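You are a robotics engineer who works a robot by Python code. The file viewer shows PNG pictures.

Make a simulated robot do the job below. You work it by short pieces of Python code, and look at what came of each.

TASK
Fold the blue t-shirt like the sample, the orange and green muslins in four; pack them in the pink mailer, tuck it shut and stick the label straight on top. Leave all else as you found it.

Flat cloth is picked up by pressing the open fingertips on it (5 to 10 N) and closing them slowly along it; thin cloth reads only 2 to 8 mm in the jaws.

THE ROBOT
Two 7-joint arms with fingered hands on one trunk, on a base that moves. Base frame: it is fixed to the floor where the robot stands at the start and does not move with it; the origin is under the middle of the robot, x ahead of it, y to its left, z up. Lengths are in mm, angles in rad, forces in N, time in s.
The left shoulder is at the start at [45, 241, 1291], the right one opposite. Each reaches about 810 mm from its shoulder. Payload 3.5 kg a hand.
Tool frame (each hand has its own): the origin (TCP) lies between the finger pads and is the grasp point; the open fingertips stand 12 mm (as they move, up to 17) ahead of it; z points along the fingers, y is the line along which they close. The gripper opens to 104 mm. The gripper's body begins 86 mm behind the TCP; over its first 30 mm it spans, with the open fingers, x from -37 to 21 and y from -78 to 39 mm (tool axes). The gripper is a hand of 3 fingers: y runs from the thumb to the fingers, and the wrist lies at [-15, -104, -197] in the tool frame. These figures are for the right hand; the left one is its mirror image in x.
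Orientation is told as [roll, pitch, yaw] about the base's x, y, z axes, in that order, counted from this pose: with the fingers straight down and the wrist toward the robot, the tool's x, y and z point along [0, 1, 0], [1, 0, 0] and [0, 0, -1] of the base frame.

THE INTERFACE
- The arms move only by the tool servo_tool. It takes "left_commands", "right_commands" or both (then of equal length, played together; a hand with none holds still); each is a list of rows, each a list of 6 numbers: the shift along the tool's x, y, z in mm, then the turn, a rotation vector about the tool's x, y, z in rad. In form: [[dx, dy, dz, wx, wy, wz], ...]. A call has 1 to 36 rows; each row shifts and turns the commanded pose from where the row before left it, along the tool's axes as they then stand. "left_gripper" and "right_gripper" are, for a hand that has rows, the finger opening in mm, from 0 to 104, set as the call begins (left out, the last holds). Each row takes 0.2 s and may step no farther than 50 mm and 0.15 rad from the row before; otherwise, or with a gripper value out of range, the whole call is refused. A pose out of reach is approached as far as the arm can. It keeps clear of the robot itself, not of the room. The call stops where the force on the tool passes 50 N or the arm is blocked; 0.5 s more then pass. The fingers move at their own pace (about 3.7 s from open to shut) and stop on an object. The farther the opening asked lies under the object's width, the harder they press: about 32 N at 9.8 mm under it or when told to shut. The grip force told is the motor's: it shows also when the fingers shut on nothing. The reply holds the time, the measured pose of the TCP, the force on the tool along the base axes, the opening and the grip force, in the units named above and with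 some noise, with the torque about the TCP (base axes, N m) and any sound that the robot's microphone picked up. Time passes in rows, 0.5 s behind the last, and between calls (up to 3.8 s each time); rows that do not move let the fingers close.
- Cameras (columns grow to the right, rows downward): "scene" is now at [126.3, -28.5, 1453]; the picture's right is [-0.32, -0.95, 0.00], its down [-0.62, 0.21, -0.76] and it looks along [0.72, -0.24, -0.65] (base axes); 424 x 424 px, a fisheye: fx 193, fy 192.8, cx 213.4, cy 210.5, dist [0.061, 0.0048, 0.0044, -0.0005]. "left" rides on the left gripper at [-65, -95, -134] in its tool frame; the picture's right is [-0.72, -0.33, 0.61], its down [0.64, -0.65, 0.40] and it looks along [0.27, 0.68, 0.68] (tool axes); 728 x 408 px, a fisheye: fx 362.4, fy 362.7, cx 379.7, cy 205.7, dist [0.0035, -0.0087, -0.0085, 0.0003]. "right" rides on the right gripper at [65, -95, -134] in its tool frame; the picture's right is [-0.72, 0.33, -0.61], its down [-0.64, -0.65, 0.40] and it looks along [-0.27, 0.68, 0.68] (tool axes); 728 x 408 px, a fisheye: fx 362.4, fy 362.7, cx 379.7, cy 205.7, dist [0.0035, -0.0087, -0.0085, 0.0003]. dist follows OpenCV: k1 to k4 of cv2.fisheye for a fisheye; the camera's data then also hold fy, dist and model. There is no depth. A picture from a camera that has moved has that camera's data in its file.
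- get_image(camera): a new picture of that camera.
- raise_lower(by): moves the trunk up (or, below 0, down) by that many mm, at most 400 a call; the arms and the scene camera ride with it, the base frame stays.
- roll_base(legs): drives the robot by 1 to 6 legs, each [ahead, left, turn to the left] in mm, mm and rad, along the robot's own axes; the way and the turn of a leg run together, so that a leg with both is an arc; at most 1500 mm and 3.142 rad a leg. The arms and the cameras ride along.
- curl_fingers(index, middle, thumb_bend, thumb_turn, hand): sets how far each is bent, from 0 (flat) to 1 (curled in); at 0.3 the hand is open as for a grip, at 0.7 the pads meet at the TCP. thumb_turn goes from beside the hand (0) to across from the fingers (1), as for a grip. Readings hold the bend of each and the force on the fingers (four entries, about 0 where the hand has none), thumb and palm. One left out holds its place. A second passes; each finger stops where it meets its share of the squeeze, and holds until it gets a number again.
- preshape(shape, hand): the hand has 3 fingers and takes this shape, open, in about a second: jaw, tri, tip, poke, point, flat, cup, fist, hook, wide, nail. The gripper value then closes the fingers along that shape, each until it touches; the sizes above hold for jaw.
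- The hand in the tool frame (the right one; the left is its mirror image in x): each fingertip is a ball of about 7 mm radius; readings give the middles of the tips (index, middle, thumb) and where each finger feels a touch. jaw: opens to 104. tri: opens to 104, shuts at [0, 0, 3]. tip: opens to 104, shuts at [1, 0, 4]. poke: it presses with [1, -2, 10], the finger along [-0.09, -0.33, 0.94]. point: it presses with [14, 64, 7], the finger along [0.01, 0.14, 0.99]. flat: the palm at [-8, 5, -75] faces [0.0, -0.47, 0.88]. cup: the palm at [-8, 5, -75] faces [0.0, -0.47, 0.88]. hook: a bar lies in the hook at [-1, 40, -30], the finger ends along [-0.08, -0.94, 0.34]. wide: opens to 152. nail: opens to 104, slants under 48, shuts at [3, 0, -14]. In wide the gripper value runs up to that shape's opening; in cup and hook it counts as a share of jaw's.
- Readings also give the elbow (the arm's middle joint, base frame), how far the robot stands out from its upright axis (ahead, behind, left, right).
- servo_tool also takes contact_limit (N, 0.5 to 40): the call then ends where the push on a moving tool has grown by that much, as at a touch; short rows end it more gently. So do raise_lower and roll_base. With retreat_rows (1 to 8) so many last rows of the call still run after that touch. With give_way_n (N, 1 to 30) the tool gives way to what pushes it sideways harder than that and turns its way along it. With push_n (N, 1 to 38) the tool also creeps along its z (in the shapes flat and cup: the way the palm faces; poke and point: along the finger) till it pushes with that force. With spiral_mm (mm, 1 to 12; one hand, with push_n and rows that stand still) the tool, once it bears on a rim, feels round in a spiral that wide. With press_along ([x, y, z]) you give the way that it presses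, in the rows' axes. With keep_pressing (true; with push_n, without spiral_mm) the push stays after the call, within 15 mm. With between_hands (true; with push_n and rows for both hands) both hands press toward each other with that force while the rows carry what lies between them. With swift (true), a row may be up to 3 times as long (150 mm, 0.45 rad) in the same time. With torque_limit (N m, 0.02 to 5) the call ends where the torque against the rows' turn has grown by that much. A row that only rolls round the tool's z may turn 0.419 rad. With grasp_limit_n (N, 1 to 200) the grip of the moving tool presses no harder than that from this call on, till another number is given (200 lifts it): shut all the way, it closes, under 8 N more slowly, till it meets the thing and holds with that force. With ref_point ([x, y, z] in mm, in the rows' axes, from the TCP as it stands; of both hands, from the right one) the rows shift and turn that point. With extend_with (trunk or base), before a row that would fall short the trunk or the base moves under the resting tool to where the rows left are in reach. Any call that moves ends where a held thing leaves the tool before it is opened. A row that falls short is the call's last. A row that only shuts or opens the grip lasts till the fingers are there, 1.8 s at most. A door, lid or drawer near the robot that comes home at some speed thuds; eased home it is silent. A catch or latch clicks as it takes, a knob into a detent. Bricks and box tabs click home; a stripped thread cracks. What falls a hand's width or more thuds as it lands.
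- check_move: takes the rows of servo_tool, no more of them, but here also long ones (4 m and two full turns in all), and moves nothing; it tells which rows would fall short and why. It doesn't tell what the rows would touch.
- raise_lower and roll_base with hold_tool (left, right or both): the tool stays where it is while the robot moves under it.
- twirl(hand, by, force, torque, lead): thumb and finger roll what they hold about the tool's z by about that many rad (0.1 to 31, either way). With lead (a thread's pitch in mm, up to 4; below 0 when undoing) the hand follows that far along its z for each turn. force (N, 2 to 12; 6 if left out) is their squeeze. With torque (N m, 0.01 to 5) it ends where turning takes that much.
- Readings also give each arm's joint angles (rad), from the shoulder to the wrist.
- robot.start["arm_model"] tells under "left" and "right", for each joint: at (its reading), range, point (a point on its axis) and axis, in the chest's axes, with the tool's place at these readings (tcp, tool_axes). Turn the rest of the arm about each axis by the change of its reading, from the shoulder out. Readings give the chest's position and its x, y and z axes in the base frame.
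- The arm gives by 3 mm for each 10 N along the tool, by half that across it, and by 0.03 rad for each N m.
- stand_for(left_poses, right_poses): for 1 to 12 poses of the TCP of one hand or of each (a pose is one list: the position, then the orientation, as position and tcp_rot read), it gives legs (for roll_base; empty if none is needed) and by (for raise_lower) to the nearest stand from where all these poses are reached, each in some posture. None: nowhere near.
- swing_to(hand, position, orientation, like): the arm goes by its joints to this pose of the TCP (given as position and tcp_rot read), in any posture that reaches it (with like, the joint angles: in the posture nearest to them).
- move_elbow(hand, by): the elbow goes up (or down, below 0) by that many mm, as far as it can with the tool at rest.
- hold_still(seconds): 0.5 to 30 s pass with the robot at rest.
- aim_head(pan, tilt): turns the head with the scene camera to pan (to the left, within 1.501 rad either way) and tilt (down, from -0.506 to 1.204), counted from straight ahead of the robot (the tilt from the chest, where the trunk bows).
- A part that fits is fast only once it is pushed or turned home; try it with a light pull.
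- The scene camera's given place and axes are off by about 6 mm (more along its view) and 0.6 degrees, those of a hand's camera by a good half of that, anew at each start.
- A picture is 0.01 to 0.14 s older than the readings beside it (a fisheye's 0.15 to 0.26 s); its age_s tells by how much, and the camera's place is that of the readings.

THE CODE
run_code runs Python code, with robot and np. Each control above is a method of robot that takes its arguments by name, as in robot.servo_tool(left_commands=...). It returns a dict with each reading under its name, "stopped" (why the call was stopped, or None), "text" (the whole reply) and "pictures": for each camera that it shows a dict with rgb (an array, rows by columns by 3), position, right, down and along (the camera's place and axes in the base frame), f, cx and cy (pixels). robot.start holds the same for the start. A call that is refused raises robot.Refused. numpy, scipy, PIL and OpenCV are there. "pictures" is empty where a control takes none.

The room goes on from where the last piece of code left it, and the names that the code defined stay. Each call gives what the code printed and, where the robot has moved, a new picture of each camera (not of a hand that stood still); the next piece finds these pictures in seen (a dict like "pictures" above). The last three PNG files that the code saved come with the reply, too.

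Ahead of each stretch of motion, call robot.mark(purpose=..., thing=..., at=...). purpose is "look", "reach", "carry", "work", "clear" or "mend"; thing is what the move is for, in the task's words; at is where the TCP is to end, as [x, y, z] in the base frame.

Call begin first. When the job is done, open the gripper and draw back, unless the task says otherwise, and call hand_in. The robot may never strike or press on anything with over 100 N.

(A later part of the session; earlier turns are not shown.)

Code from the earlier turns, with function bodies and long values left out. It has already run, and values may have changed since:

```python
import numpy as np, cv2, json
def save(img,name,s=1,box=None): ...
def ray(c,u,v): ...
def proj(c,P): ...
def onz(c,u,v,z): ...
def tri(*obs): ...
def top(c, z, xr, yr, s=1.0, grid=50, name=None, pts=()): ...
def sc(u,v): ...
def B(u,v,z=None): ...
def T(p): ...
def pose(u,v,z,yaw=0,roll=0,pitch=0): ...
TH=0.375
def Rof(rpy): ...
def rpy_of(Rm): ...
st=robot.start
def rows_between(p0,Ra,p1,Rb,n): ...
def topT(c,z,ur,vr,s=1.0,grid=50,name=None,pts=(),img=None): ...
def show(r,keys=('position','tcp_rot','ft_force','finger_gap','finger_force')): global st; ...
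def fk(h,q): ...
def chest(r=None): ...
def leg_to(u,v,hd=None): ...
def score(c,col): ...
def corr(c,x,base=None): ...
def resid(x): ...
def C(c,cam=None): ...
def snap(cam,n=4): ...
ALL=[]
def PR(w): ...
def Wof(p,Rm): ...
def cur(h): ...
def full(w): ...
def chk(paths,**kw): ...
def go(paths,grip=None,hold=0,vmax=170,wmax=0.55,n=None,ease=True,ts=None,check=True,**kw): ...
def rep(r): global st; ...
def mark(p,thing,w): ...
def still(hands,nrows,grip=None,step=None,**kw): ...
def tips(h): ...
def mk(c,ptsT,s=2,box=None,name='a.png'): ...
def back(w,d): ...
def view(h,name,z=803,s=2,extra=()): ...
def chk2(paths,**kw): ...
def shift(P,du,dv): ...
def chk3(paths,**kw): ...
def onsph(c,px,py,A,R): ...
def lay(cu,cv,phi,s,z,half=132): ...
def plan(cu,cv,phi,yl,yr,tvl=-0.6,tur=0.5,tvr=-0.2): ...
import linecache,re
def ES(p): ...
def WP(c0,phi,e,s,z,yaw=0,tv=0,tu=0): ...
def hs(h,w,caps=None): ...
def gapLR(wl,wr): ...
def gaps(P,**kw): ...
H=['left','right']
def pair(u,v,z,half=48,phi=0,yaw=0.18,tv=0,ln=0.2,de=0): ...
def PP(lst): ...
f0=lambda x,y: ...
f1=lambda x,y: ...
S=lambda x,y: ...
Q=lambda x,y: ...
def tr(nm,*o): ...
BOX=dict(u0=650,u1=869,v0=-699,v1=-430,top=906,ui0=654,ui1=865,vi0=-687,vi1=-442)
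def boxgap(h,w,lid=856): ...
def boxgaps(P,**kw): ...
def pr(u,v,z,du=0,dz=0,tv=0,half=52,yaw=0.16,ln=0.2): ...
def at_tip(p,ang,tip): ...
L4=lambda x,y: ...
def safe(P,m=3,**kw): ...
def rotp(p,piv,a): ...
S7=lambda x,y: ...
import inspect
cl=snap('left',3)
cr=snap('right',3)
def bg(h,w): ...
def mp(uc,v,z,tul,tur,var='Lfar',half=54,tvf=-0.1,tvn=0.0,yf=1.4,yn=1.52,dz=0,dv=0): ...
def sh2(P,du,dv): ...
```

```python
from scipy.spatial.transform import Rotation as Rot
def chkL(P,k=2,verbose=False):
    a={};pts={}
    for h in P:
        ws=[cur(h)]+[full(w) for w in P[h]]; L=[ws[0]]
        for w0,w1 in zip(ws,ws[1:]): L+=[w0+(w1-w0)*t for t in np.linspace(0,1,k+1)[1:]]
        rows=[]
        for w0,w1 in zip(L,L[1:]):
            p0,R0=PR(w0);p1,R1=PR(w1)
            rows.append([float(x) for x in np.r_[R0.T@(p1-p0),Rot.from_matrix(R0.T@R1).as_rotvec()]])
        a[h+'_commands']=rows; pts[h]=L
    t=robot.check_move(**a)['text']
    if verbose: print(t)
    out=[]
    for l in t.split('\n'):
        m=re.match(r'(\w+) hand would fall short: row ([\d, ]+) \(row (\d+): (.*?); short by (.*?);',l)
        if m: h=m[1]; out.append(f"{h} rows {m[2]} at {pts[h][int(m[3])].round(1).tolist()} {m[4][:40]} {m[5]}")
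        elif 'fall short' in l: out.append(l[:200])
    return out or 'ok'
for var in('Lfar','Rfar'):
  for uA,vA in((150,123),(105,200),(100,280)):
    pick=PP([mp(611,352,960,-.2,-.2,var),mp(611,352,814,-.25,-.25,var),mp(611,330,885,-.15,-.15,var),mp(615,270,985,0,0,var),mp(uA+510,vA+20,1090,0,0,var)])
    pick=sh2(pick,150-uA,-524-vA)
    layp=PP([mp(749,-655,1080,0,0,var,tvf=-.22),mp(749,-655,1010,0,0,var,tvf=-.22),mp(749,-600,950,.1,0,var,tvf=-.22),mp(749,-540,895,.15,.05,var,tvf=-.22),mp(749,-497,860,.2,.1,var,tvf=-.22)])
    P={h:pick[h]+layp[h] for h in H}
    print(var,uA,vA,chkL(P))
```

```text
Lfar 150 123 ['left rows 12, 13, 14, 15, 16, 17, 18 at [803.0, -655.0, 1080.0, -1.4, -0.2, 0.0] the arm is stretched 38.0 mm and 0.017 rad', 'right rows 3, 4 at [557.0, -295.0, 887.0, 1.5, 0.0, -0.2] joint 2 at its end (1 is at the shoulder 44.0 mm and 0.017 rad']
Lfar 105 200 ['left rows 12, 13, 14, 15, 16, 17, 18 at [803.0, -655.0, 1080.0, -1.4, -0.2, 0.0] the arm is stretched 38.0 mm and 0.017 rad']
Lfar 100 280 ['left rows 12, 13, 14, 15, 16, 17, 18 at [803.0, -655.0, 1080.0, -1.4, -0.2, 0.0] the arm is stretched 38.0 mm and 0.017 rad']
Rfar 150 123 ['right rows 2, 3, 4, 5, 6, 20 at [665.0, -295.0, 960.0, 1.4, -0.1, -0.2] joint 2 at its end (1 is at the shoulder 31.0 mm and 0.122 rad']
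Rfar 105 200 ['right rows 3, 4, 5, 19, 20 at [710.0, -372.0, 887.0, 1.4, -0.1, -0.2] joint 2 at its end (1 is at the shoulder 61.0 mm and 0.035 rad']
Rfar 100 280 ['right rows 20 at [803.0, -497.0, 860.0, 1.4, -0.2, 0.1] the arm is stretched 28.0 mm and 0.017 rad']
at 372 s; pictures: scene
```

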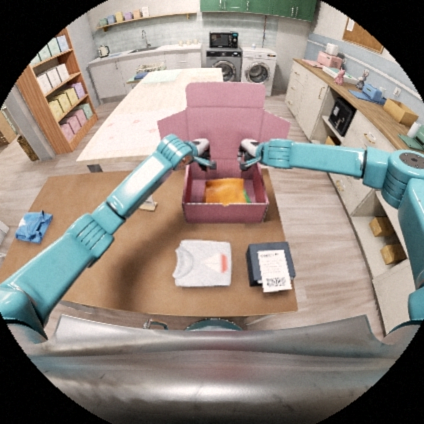

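```python
def standnow():
    x,y,h0=st['robot x, y, heading']; p=T([x,y,0]); return p[0],p[1],h0-TH
def rel(P,stand):
    """poses meant for a stand (u0,v0,dh) -> same arm poses at the present stand"""
    u1,v1,d1=standnow(); u0,v0,d0=stand; Rz=Rot.from_euler('z',d1-d0).as_matrix(); out={}
    for h in P:
        out[h]=[]
        for w in P[h]:
            p,Rm=PR(full(w)); q=Rz@(p-np.array(B(u0,v0,0)))+np.array(B(u1,v1,0))
            out[h].append(tuple(Wof(q,Rz@Rm)))
    return out
print(standnow())
pick=PP([mp(611,352,960,-.2,-.2),mp(611,352,814,-.25,-.25),mp(611,330,885,-.15,-.15),mp(615,270,985,0,0),mp(615,220,1090,0,0)])
for dh in (0,-.15,-.25,-.35):
  for tvf,yf in ((-.22,1.4),(-.3,1.25)):
    layp=PP([mp(749,-655,1080,0,0,tvf=tvf,yf=yf),mp(749,-655,1010,0,0,tvf=tvf,yf=yf),mp(749,-600,950,.1,0,tvf=tvf,yf=yf),mp(749,-540,895,.15,.05,tvf=tvf,yf=yf),mp(749,-497,860,.2,.1,tvf=tvf,yf=yf)])
    a=rel(pick,(105,200,0)); b=rel(layp,(150,-524,dh))
    print(dh,tvf,yf,chkL({h:a[h]+b[h] for h in H}),[int(gapLR(full(x),full(y))) for x,y in zip(layp['left'],layp['right'])])
print([int(gapLR(full(x),full(y))) for x,y in zip(pick['left'],pick['right'])])
```

```text
(np.float64(148.70217413111243), np.float64(-521.8286341402514), 0.0)
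0 -0.22 1.4 ['left rows 12, 13, 14, 15, 16, 17 at [801.7, -652.8, 1080.0, -1.4, -0.2, 0.0] the arm is stretched 34.0 mm and 0.017 rad'] [20, 20, 18, 18, 18]
0 -0.3 1.25 ok [7, 7, 3, 3, 2]
-0.15 -0.22 1.4 ok [20, 20, 18, 18, 18]
-0.15 -0.3 1.25 ok [7, 7, 3, 3, 2]
-0.25 -0.22 1.4 ['right rows 19, 20 at [675.4, -381.7, 877.5, 1.8, 0.0, 0.1] the arm is stretched 19.0 mm and 0.017 rad'] [20, 20, 18, 18, 18]
-0.25 -0.3 1.25 ['right rows 19, 20 at [675.4, -381.7, 877.5, 1.8, 0.0, 0.1] the arm is stretched 19.0 mm and 0.017 rad'] [7, 7, 3, 3, 2]
-0.35 -0.22 1.4 ['right rows 16, 17, 18, 19, 20 at [686.7, -406.3, 950.0, 1.9, 0.0, 0.0] the arm is stretched 21.0 mm and 0.0 rad'] [20, 20, 18, 18, 18]
-0.35 -0.3 1.25 ['right rows 16, 17, 18, 19, 20 at [686.7, -406.3, 950.0, 1.9, 0.0, 0.0] the arm is stretched 21.0 mm and 0.0 rad'] [7, 7, 3, 3, 2]
[34, 34, 34, 34, 34]
at 372 s; pictures: scene
```

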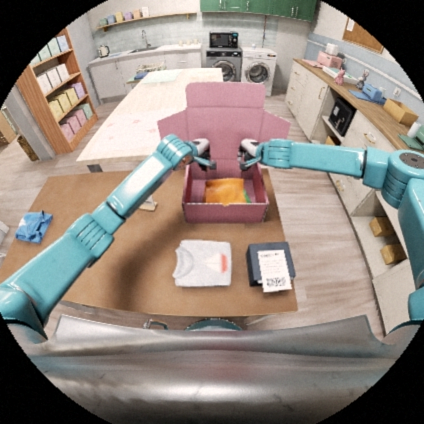

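```python
hov=rel(PP([mp(611,325,945,-.15,-.15)]),(105,200,0))
print(hov)
P={'left':[(770,-465,975,-.55,-.22,-.18),hov['left'][0][:2]+(950,)+hov['left'][0][3:]],
   'right':[(715,-585,975,.7,-.15,.12),hov['right'][0][:2]+(950,)+hov['right'][0][3:]]}
print(gaps(P)); safe(P,10); print(chk3(P))
assert min(gaps(P))>=8
mark('reach','blue t-shirt',(611,325,950))
go(P,grip={'left':46,'right':46},vmax=200,wmax=.65)
rep(robot.roll_base(legs=[leg_to(105,200)])); print(standnow())
```

```text
{'left': [(np.float64(708.7021741311125), np.float64(-396.82863414025144), np.float64(945.0), np.float64(-1.4000000000000004), np.float64(-0.09999999999999998), np.float64(-0.1499999999999999))], 'right': [(np.float64(600.7021741311124), np.float64(-396.82863414025144), np.float64(945.0), np.float64(1.52), np.float64(0.0), np.float64(-0.1499999999999999))]}
[28, 36, 52, 72, 85, 83, 80, 78, 75, 71, 64, 56, 46, 37, 33, 34, 35]
{'left': {'front': 64, 'back': 49, 'L': 38, 'R': 173, 'lid': 23}, 'right': {'front': 49, 'back': 49, 'L': 50, 'R': 57, 'lid': 23}}
ok
  l [ 709.8 -396.5  949.7] ang[-1.39 -0.11 -0.16] F[0.2 0.9 0.7] gap 45.6 gf 0.0 ff [0.1, 0.0, 0.0]
  r [ 601.2 -396.3  948. ] ang[ 1.52 -0.   -0.16] F[0.3 0.5 0.2] gap 46.0 gf 0.1 ff [0.0, 0.1, 0.0]
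  l [669.1 342.1 949.6] ang[-1.41 -0.1  -0.16] F[0.2 1.  0.7] gap 45.6 gf 0.1 ff [0.1, 0.0, 0.1]
  r [560.4 343.1 948.1] ang[ 1.51 -0.   -0.15] F[-0.1  0.4 -0.1] gap 46.0 gf 0.1 ff [0.1, 0.0, 0.0]
(np.float64(108.93784449570916), np.float64(214.50556178483737), -0.008000000000000007)
at 380 s; pictures: scene, right, left
```

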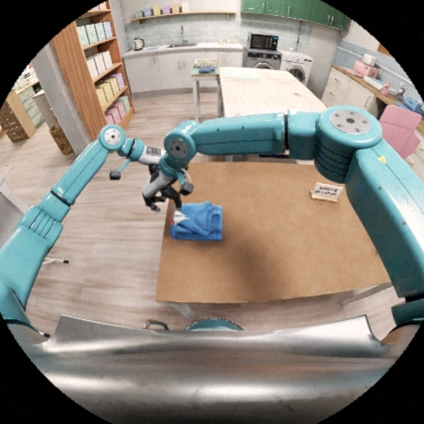

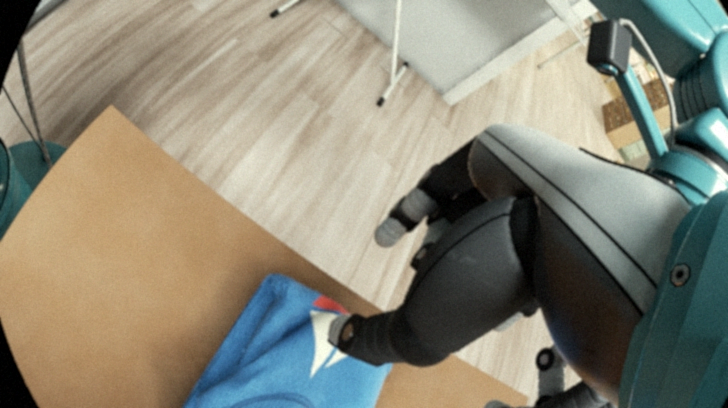

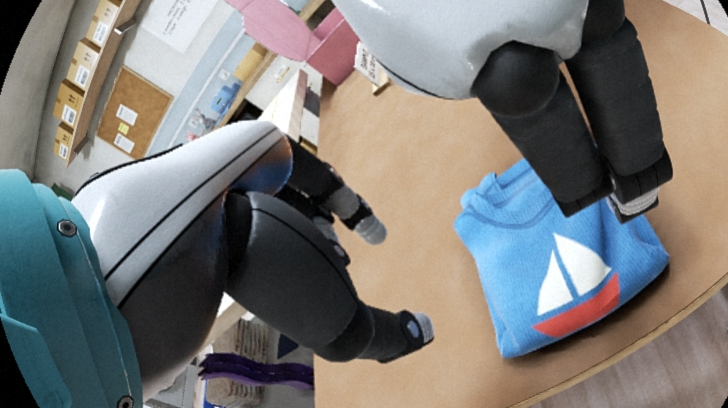

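```python
cl=snap('left',3); cr=snap('right',3); c=snap('scene',4)
save(cl['rgb'],'l.png',4,(430,140,700,400)); save(cr['rgb'],'r.png',4,(160,250,430,408))
topT(c,815,(480,740),(140,420),3.4,name='c.png');
```

```text
at 380 s; pictures: l.png, r.png, c.png
```

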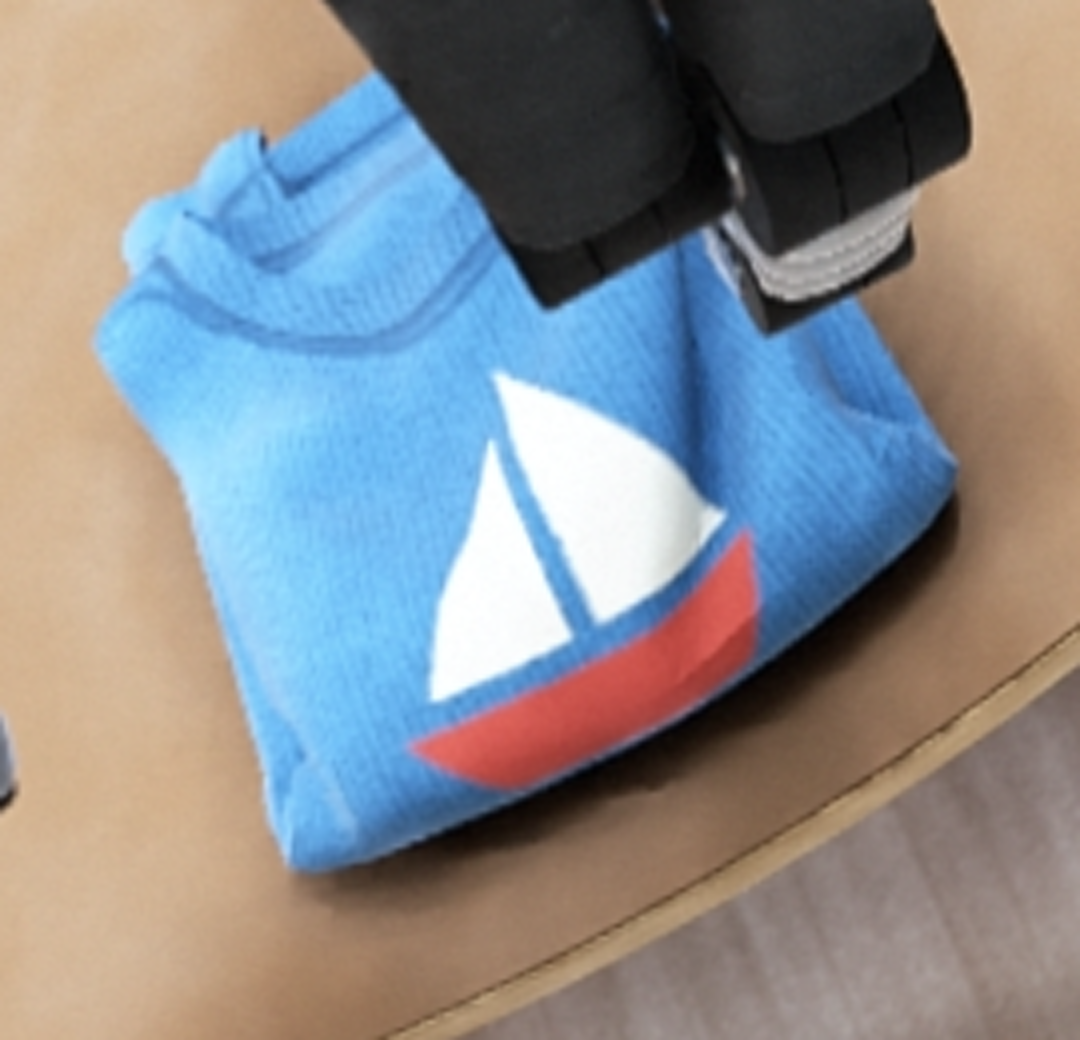

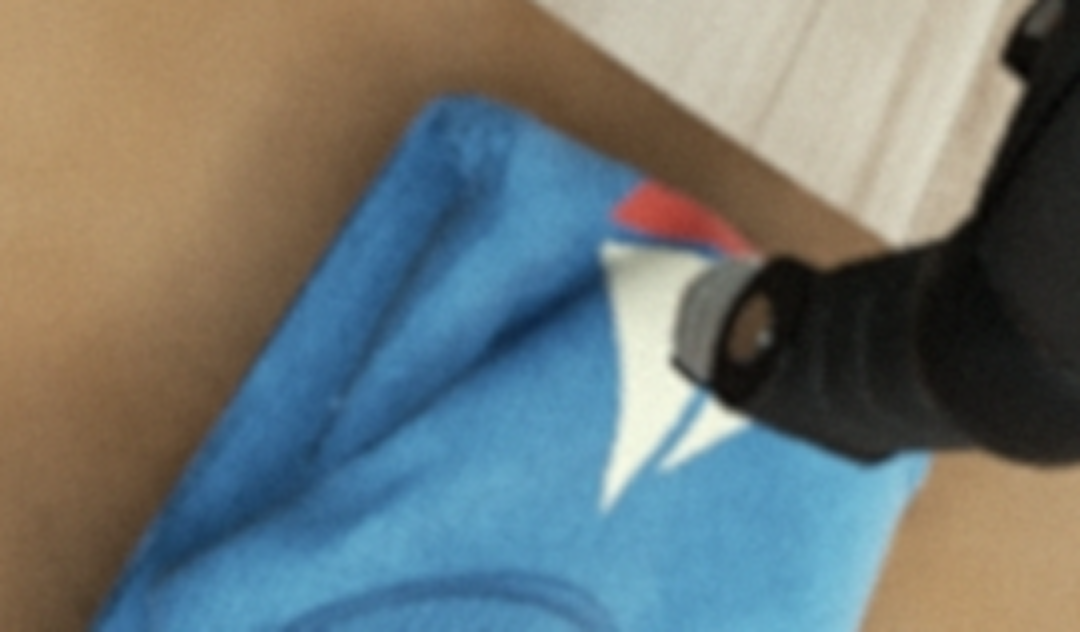

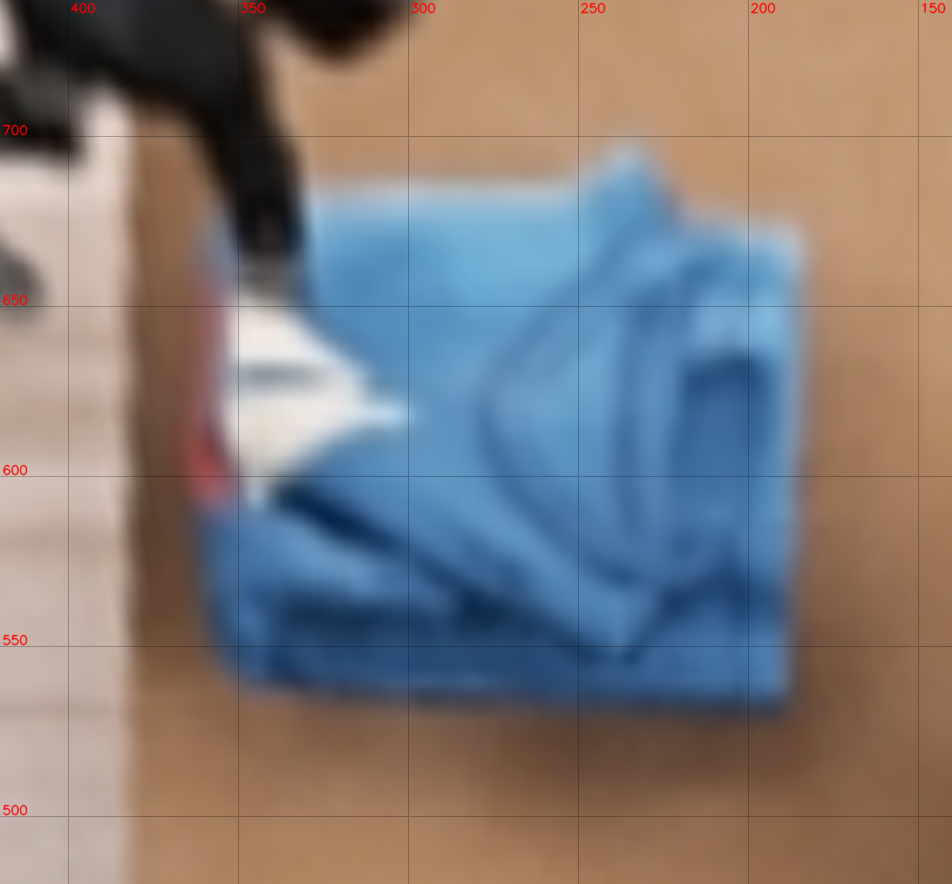

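```python
Lq=lambda x,y:(cl,430+x/4-.5,140+y/4-.5); Rq=lambda x,y:(cr,160+x/4-.5,250+y/4-.5)
tr('sail tip',Lq(497,370),Rq(603,517))
tr('small sail tip',Lq(491,437),Rq(660,472))
tr('sail near corner',Lq(727,513),Rq(601,243))
tr('hull near corner',Lq(750,527),Rq(611,215))
tr('near corner',Lq(955,465),Rq(440,98))
tr('collar mid',Lq(400,345),Rq(500,575))
for nm,p in [('far corner',(293,868)),('near corner',(957,470)),('crease mid',(620,745)),('crease far',(400,845)),('crease near',(850,610)),('small sail corner',(430,700)),('hull far',(408,745))]:
    print(nm,[T(onz(*Lq(*p),z)).round(0).tolist() for z in (808,818,828,838)])
for p in [(380,1040),(700,870),(1080,625)]: print('table edge',T(onz(*Lq(*p),800.5)).round(1))
for p in [(540,0),(890,245)]: print('table edge R',T(onz(*Rq(*p),800.5)).round(1))
print(tips('left'),tips('right'))
```

```text
sail tip [609.  292.8 828.8] [1.7 1.7]
small sail tip [615.2 305.9 831.1] [1.3 1.3]
sail near corner [585.1 342.  824.5] [1. 1.]
hull near corner [583.1 347.5 827. ] [1.3 1.3]
near corner [545.3 353.5 807.7] [0.9 0.9]
collar mid [614.5 269.7 812.7] [10.7 10.7]
far corner [[688.0, 353.0, 808.0], [683.0, 356.0, 818.0], [679.0, 360.0, 828.0], [675.0, 364.0, 838.0]]
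near corner [[545.0, 355.0, 808.0], [546.0, 359.0, 818.0], [547.0, 362.0, 828.0], [549.0, 366.0, 838.0]]
crease mid [[621.0, 362.0, 808.0], [619.0, 366.0, 818.0], [617.0, 369.0, 828.0], [616.0, 372.0, 838.0]]
crease far [[666.0, 359.0, 808.0], [662.0, 362.0, 818.0], [659.0, 365.0, 828.0], [655.0, 369.0, 838.0]]
crease near [[574.0, 364.0, 808.0], [574.0, 368.0, 818.0], [574.0, 371.0, 828.0], [574.0, 374.0, 838.0]]
small sail corner [[650.0, 335.0, 808.0], [647.0, 339.0, 818.0], [645.0, 344.0, 828.0], [642.0, 348.0, 838.0]]
hull far [[657.0, 341.0, 808.0], [654.0, 345.0, 818.0], [651.0, 349.0, 828.0], [648.0, 354.0, 838.0]]
table edge [683.7 390.3 800.5]
table edge [617.3 388.5 800.5]
table edge [538.9 389.9 800.5]
table edge R [555.4 386.9 800.5]
table edge R [661.1 385.8 800.5]
[[674.  311.8 951.1]
 [671.3 354.2 996.3]
 [665.6 372.4 941.7]] [[562.5 372.4 939.6]
 [569.5 345.7 995.7]
 [558.6 312.8 949.9]]
at 380 s; pictures: none, as the robot has not moved
```

```python
print(st['left_fingertips'],st['right_fingertips'])
GL=at_tip((667,368,807.5),(-1.45,-0.08,-0.18),(-1.5,-26,2.3))
GR=at_tip((564,371,807.5),(1.55,0.0,-0.18),(1.5,25.5,4.5))
print(np.round(GL,1),np.round(GR,1))
P={'left':[back(GL,60),back(GL,24)],'right':[back(GR,60),back(GR,24)]}
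print(gaps(P),chk3(P))
mark('reach','blue t-shirt',GL)
go(P,grip={'left':36,'right':36},vmax=130)
print(tips('left'),tips('right'))
cl=view('left','l.png',z=801,s=1.8); cr=view('right','r.png',z=801,s=1.8)
```

```text
[[0.2, 30.5, 3.7], [7.7, -3.6, -47.5], [0.7, -31.4, 2.7]] [[-0.3, 30.3, 3.9], [-9.4, -4.2, -47.4], [0.1, -30.3, 2.9]]
[671.1 343.2 814.7  -1.4  -0.1  -0.2] [565.  346.7 816.5   1.6   0.   -0.2]
[35, 34, 32, 31, 30, 32, 33] ok
  l [668.9 347.2 838.2] ang[-1.44 -0.08 -0.18] F[-0.7  0.8  0.2] gap 33.4 gf 0.1 ff [0.0, 0.0, 0.1]
  r [565.  351.  839.9] ang[ 1.55  0.   -0.18] F[0.3 0.7 0.1] gap 37.2 gf 0.1 ff [0.1, 0.0, 0.0]
[[672.2 321.9 839. ]
 [672.4 360.1 884.6]
 [665.8 371.7 830.4]] [[565.2 374.2 831.2]
 [574.3 355.2 887.3]
 [564.6 325.1 841.6]]
left lands [[674.7, 316.3, 801.0], [667.6, 367.7, 801.0]]
right lands [[565.2, 370.0, 801.0], [564.6, 319.0, 801.0]]
at 382 s; pictures: scene, right, left, l.png, r.png
```

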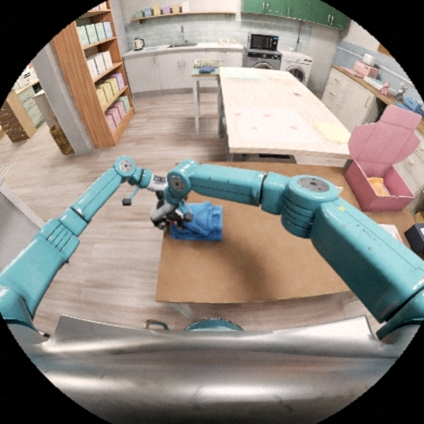

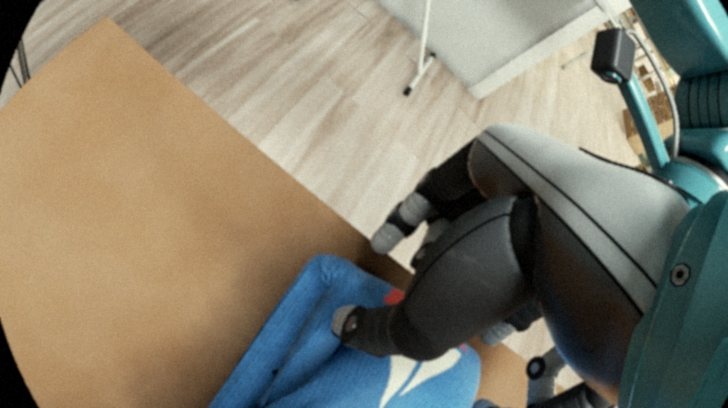

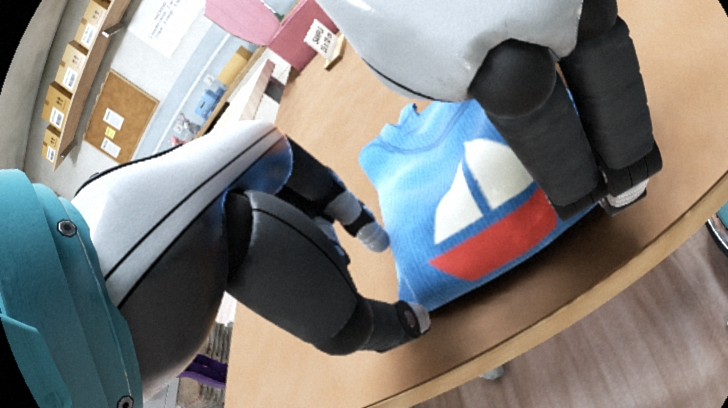

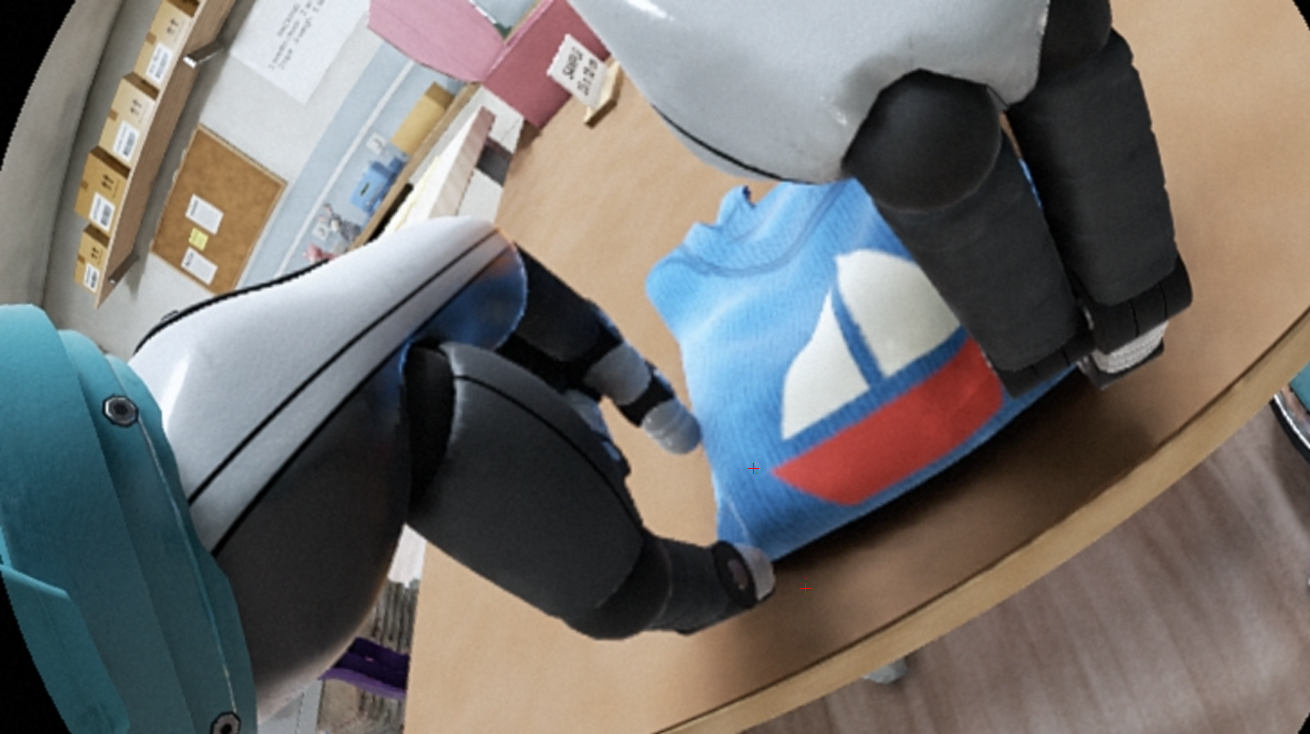

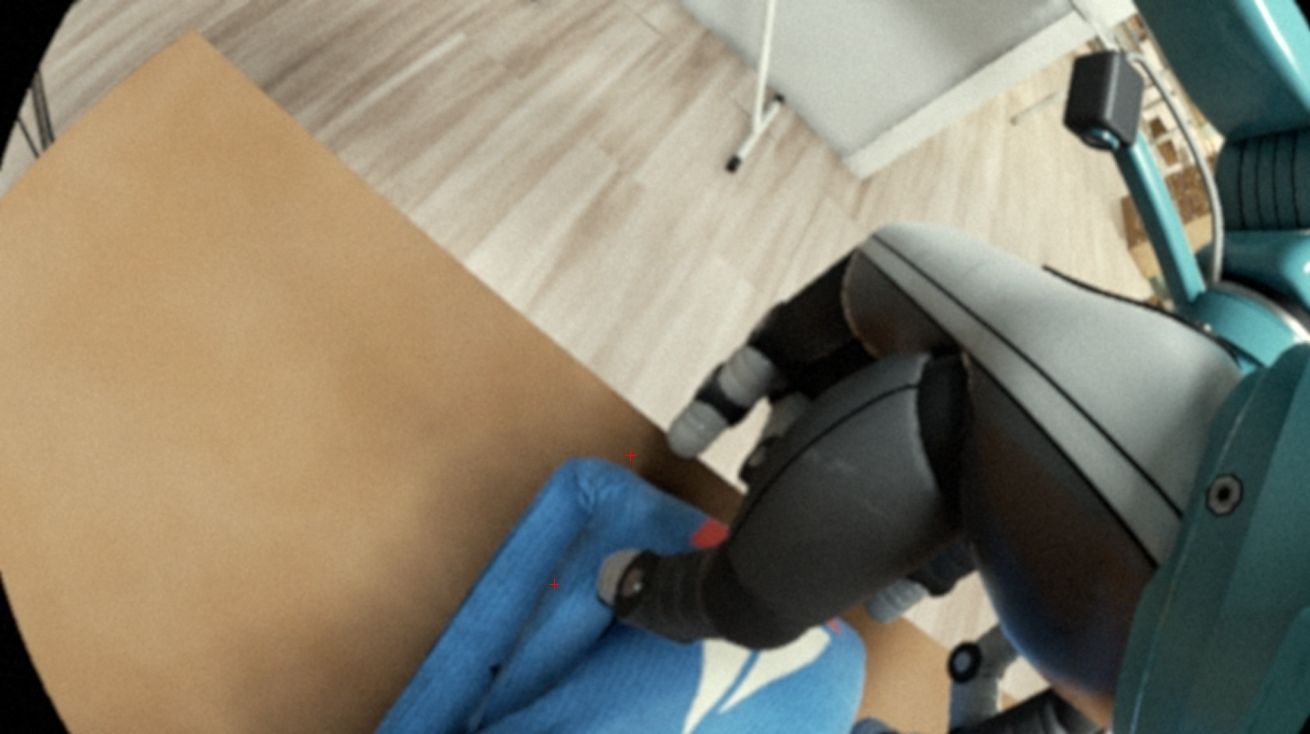

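```python
GL=at_tip((663,368.5,807.5),(-1.52,-0.08,-0.18),(-1.5,-25.5,2.3))
GR=at_tip((569,372.5,807.5),(1.57,0.0,-0.18),(1.0,25.5,4.3))
P={'left':[back(GL,12)],'right':[back(GR,12)]}
print(gaps(P))
go(P,n=3)
still(H,5,step={h:[[0,0,4,0,0,0],[0,0,4,0,0,0],[0,0,2,0,0,0]] for h in H},push_n=7)
print(tips('left'),tips('right'))
```

```text
[33, 30, 27, 24]
  l [664.5 346.  826.3] ang[-1.52 -0.08 -0.18] F[0.2 0.9 0.6] gap 33.4 gf 0.1 ff [0.0, 0.0, 0.1]
  r [570.6 350.1 828.4] ang[ 1.57 -0.   -0.18] F[-0.3  0.3  0. ] gap 37.2 gf 0.1 ff [0.1, 0.0, 0.1]
  l [666.1 344.9 817.4] ang[-1.52 -0.08 -0.18] F[-1.   2.3  6.8] gap 33.8 gf 0.2 ff [0.1, 0.1, 5.1]
  r [570.2 349.1 816.3] ang[ 1.57 -0.   -0.17] F[1.1 1.5 8.5] gap 34.6 gf 0.0 ff [7.0, 0.1, 0.1]
[[667.5 319.3 818.2]
 [669.7 357.3 863.9]
 [665.1 369.6 809.7]] [[569.7 372.1 809.2]
 [579.5 353.1 863.7]
 [570.4 322.6 816.6]]
at 385 s; pictures: scene, right, left
```

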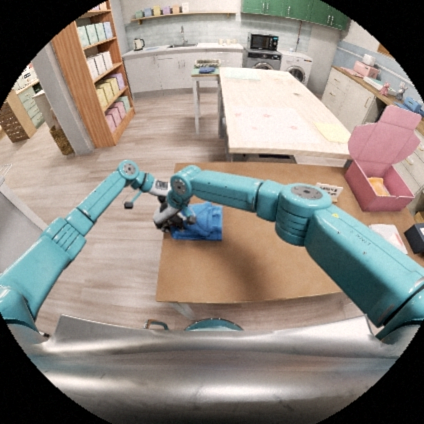

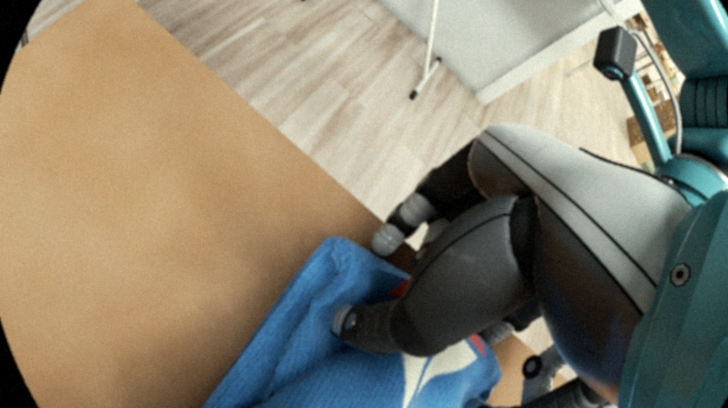

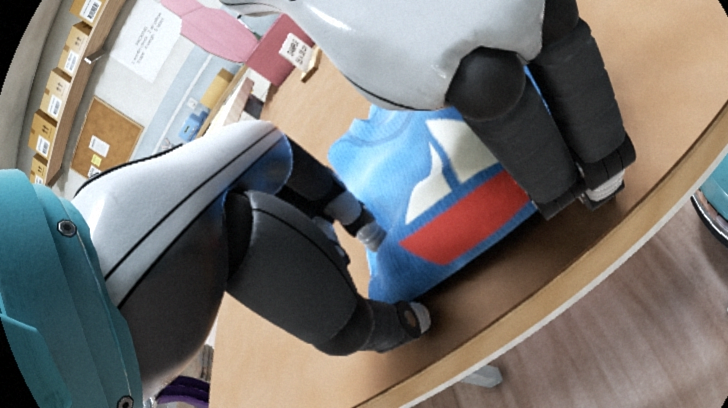

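```python
mark('reach','blue t-shirt',(618,334,815))
still(H,11,grip={'left':0,'right':0},step={'left':[[0,2.2,0.5,0,0,0]]*6,'right':[[0,-2.2,0.5,0,0,0]]*6},push_n=7,grasp_limit_n=17)
print(st['left_fingertips'],st['right_fingertips'])
l,r=cur('left'),cur('right')
P={'left':[(l[0],l[1]-6,l[2]+38,l[3],l[4],-.12)],'right':[(r[0],r[1]-8,l[2]+38,r[3],r[4],-.12)]}
mark('carry','blue t-shirt',(615,220,1090))
go(P,vmax=70)
print(st['left_fingertips'],st['right_fingertips'])
```

```text
l [666.5 330.6 816.7] ang[-1.52 -0.08 -0.19] F[-0.2  1.9  5.6] gap 0.0 gf 17.1 ff [0.0, 0.0, 0.0]
  r [570.1 335.6 816.3] ang[ 1.58 -0.   -0.18] F[0.7 1.7 7.4] gap 0.0 gf 17.4 ff [0.0, 0.0, 0.0]
[[-0.9, 5.7, 3.7], [7.7, -2.6, -57.2], [0.1, -12.7, 3.5]] [[1.1, 7.5, 5.1], [-8.5, -4.2, -55.3], [0.2, -11.6, 3.4]]
  l [666.3 324.6 851.4] ang[-1.53 -0.08 -0.12] F[-1.   0.6 -0.2] gap 0.0 gf 17.2 ff [0.0, 0.1, 0.0]
  r [570.1 325.9 851.4] ang[ 1.57  0.   -0.12] F[-0.   0.4 -0.3] gap 0.0 gf 17.0 ff [0.0, 0.0, 0.0]
[[-0.9, 5.7, 3.7], [7.1, -2.0, -59.1], [0.1, -12.7, 3.5]] [[1.1, 7.5, 5.1], [-8.5, -1.7, -59.0], [0.2, -11.6, 3.4]]
at 390 s; pictures: scene, right, left
```

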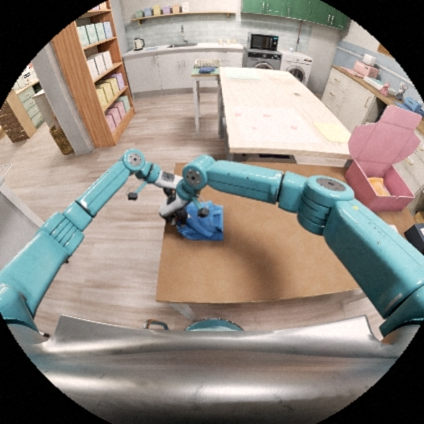

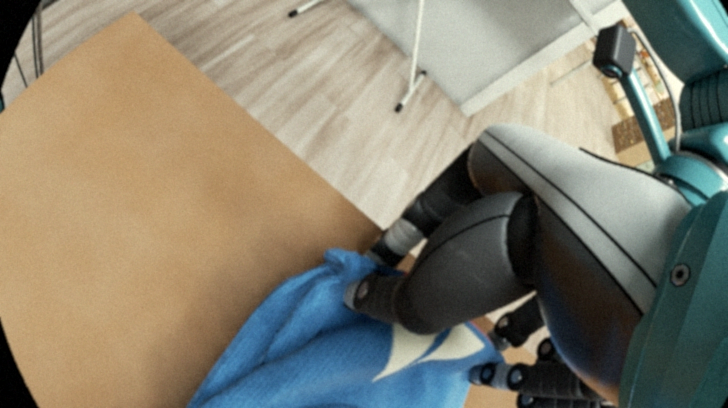

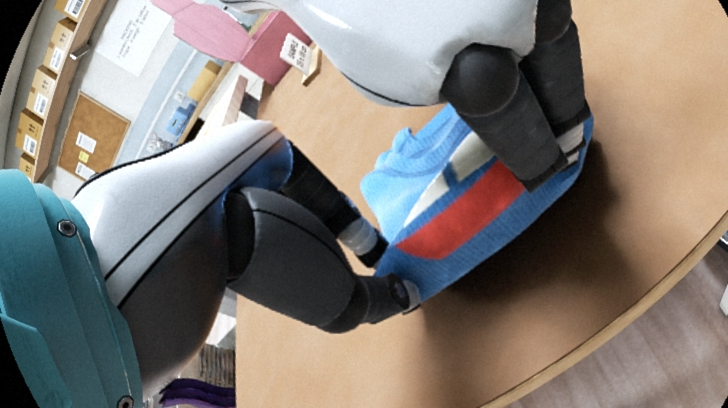

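```python
SB=(150,-524,-0.12)
def sp(uc,v,z,tul=0,tur=0,tvf=-.2,tvn=0.,yf=1.45,yn=1.55,half=48.5,**k): return mp(uc,v,z,tul,tur,half=half,tvf=tvf,tvn=tvn,yf=yf,yn=yn,**k)
car=rel(PP([sp(690,-635,1090)]),SB); print(np.round(car['left'][0],2),np.round(car['right'][0],2))
P=PP([sp(618,298,900,-.08,-.08,tvf=-.1,yf=1.5),sp(620,250,955,-.04,-.04,tvf=-.12,yf=1.5),sp(630,200,1015,0,0,tvf=-.15,yf=1.45)])
for h in H: P[h]+=car[h]
print(gaps(P),chk3(P))
assert min(gaps(P))>=3
go(P,vmax=120)
print(st['left_fingertips'],st['right_fingertips'])
c=snap('scene',3); save(c['rgb'],'s.png',4,(120,100,330,290))
```

```text
[ 706.08  170.33 1090.     -1.34   -0.2     0.02] [ 609.69  159.49 1090.      1.66    0.      0.  ]
[25, 25, 25, 24, 23, 22, 21, 19, 17, 15, 13, 13] ok
  l [ 706.8  169.6 1089.5] ang[-1.34 -0.2   0.02] F[-1.2 -0.3 -0.9] gap 0.0 gf 16.9 ff [0.1, 0.1, 0.0]
  r [ 608.8  158.6 1089.7] ang[1.66 0.   0.  ] F[ 0.5  0.2 -0.2] gap 0.0 gf 17.4 ff [0.0, 0.0, 0.1]
[[-1.3, 3.8, 4.6], [7.1, -2.0, -59.1], [0.1, -12.7, 3.5]] [[1.1, 7.5, 5.1], [-8.5, -1.7, -59.0], [1.0, -10.1, 2.9]]
at 394 s; pictures: scene, right, left, s.png
```

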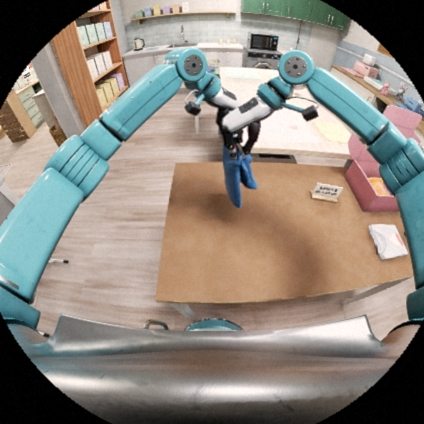

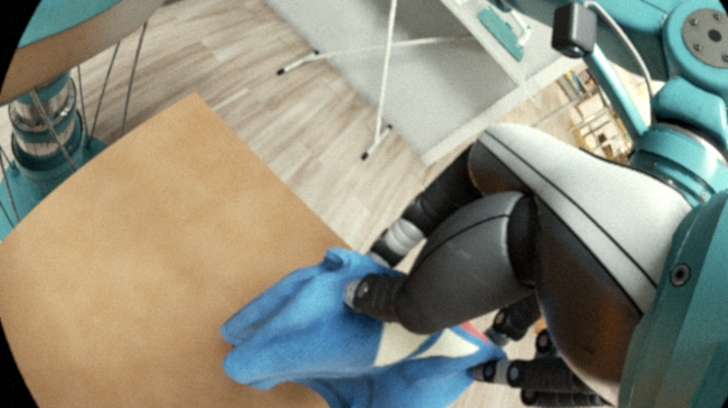

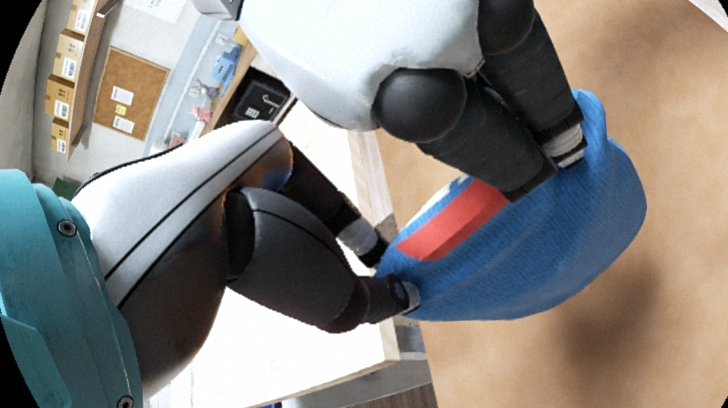

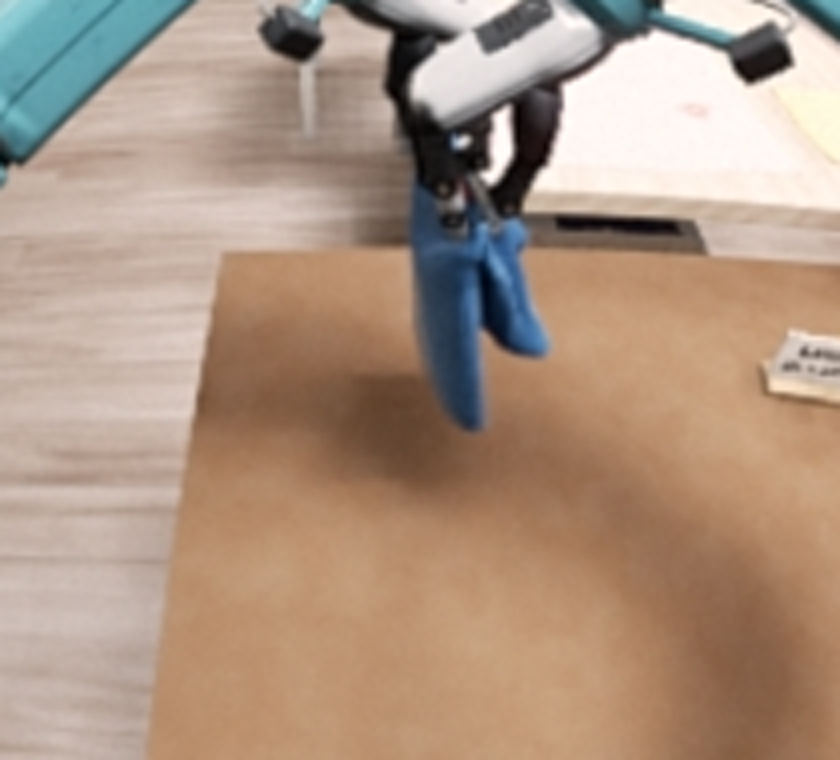

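```python
cr=snap('right',2)
tr('hem near',(c,237.8,206.5),(cr,221,330))
tr('shoulder near',(c,256,187.5),(cr,225,366))
```

```text
hem near [593.8 137.9 907.9] [3.1 3.1]
shoulder near [598.5  97.7 989.1] [0.5 0.5]
at 395 s; pictures: none, as the robot has not moved
```

```python
car=rel(PP([sp(690,-635,1120)]),SB); print(chk3(car))
mark('carry','blue t-shirt',(690,-635,1120))
go(car,n=3)
rep(robot.roll_base(legs=[leg_to(147,-517,TH-0.12)])); print(standnow())
print(st['left_fingertips'],st['right_fingertips'])
c=snap('scene',3); save(c['rgb'],'s.png',4,(110,60,320,270))
```

```text
ok
  l [ 706.1  170.6 1119.9] ang[-1.34 -0.2   0.02] F[-0.6  0.6 -0.5] gap 0.0 gf 17.0 ff [0.0, 0.0, 0.0]
  r [ 609.7  159.8 1119.7] ang[1.66 0.   0.  ] F[ 0.5  0.2 -0.5] gap 0.0 gf 17.1 ff [0.1, 0.0, 0.0]
  l [ 750.1 -612.9 1120.3] ang[-1.42 -0.2   0.01] F[-1.   0.9 -1. ] gap 0.0 gf 17.1 ff [0.0, 0.0, 0.0]
  r [ 653.1 -615.2 1119.6] ang[1.58 0.   0.  ] F[ 0.6  0.5 -0.3] gap 0.0 gf 16.7 ff [0.0, 0.1, 0.1]
(np.float64(154.65157596400567), np.float64(-512.9937816892613), -0.09399999999999997)
[[-0.7, 5.2, 3.4], [7.1, -2.0, -59.1], [0.1, -12.7, 3.5]] [[1.0, 6.2, 5.1], [-8.5, -1.7, -59.0], [0.6, -10.4, 2.9]]
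at 401 s; pictures: scene, right, left, s.png
```

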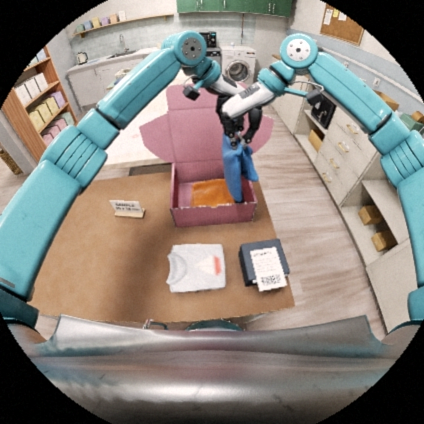

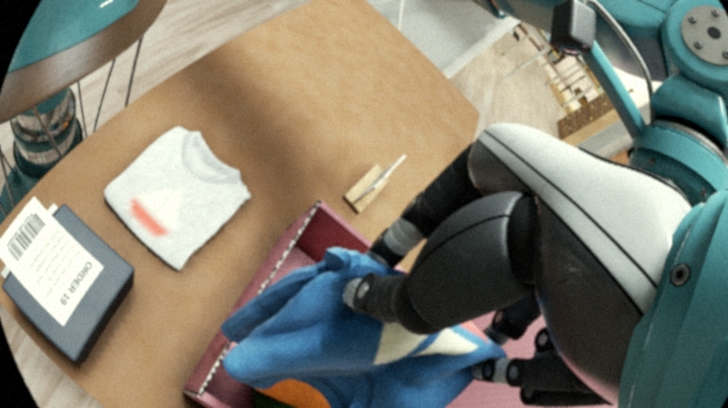

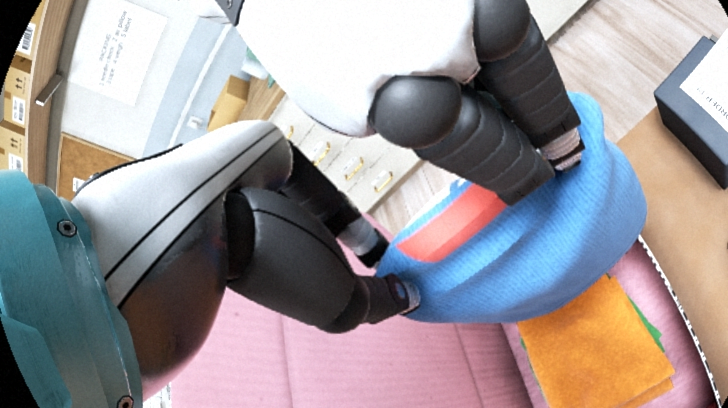

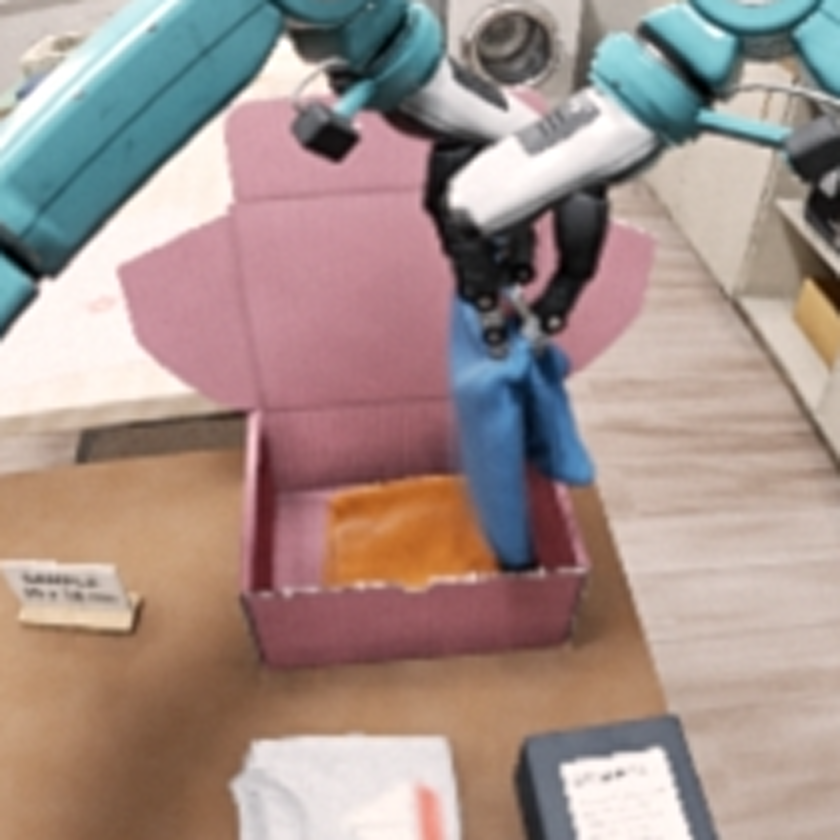

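```python
k=dict(tvf=-.24,yf=1.42,yn=1.57)
P1=PP([sp(745,-620,1085,**k),sp(759,-626,1035,**k),sp(760,-628,992,dz=4,**k)])
P2=PP([sp(760,-600,946,.08,.03,dz=6,**k),sp(760,-555,906,.16,.07,dz=8,**k),sp(760,-517,883,.22,.1,dz=10,**k),sp(760,-496,872,.25,.12,dz=10,**k)])
P={h:P1[h]+P2[h] for h in H}
print(gaps(P)); print(chk3(P)); safe(P,3)
assert min(gaps(P))>=3
mark('carry','blue t-shirt',(760,-496,872))
go(P1,vmax=90)
c=snap('scene',3); save(c['rgb'],'s.png',5,(140,100,300,250))
```

```text
[13, 11, 9, 8, 8, 8, 8, 8, 8, 7, 7, 7, 7]
ok
{'left': {'front': 90, 'back': 33, 'L': 12, 'R': 74, 'lid': 27}, 'right': {'front': 36, 'back': 118, 'L': 18, 'R': 61, 'lid': 74}}
  l [ 808.7 -627.7  994.2] ang[-1.42 -0.25  0.  ] F[-0.7 -0.1 -0.8] gap 0.0 gf 17.1 ff [0.0, 0.1, 0.1]
  r [ 711.6 -627.9  989.7] ang[1.57 0.   0.  ] F[0.7 0.2 0.3] gap 0.0 gf 17.0 ff [0.0, 0.1, 0.0]
at 406 s; pictures: scene, right, left, s.png
```

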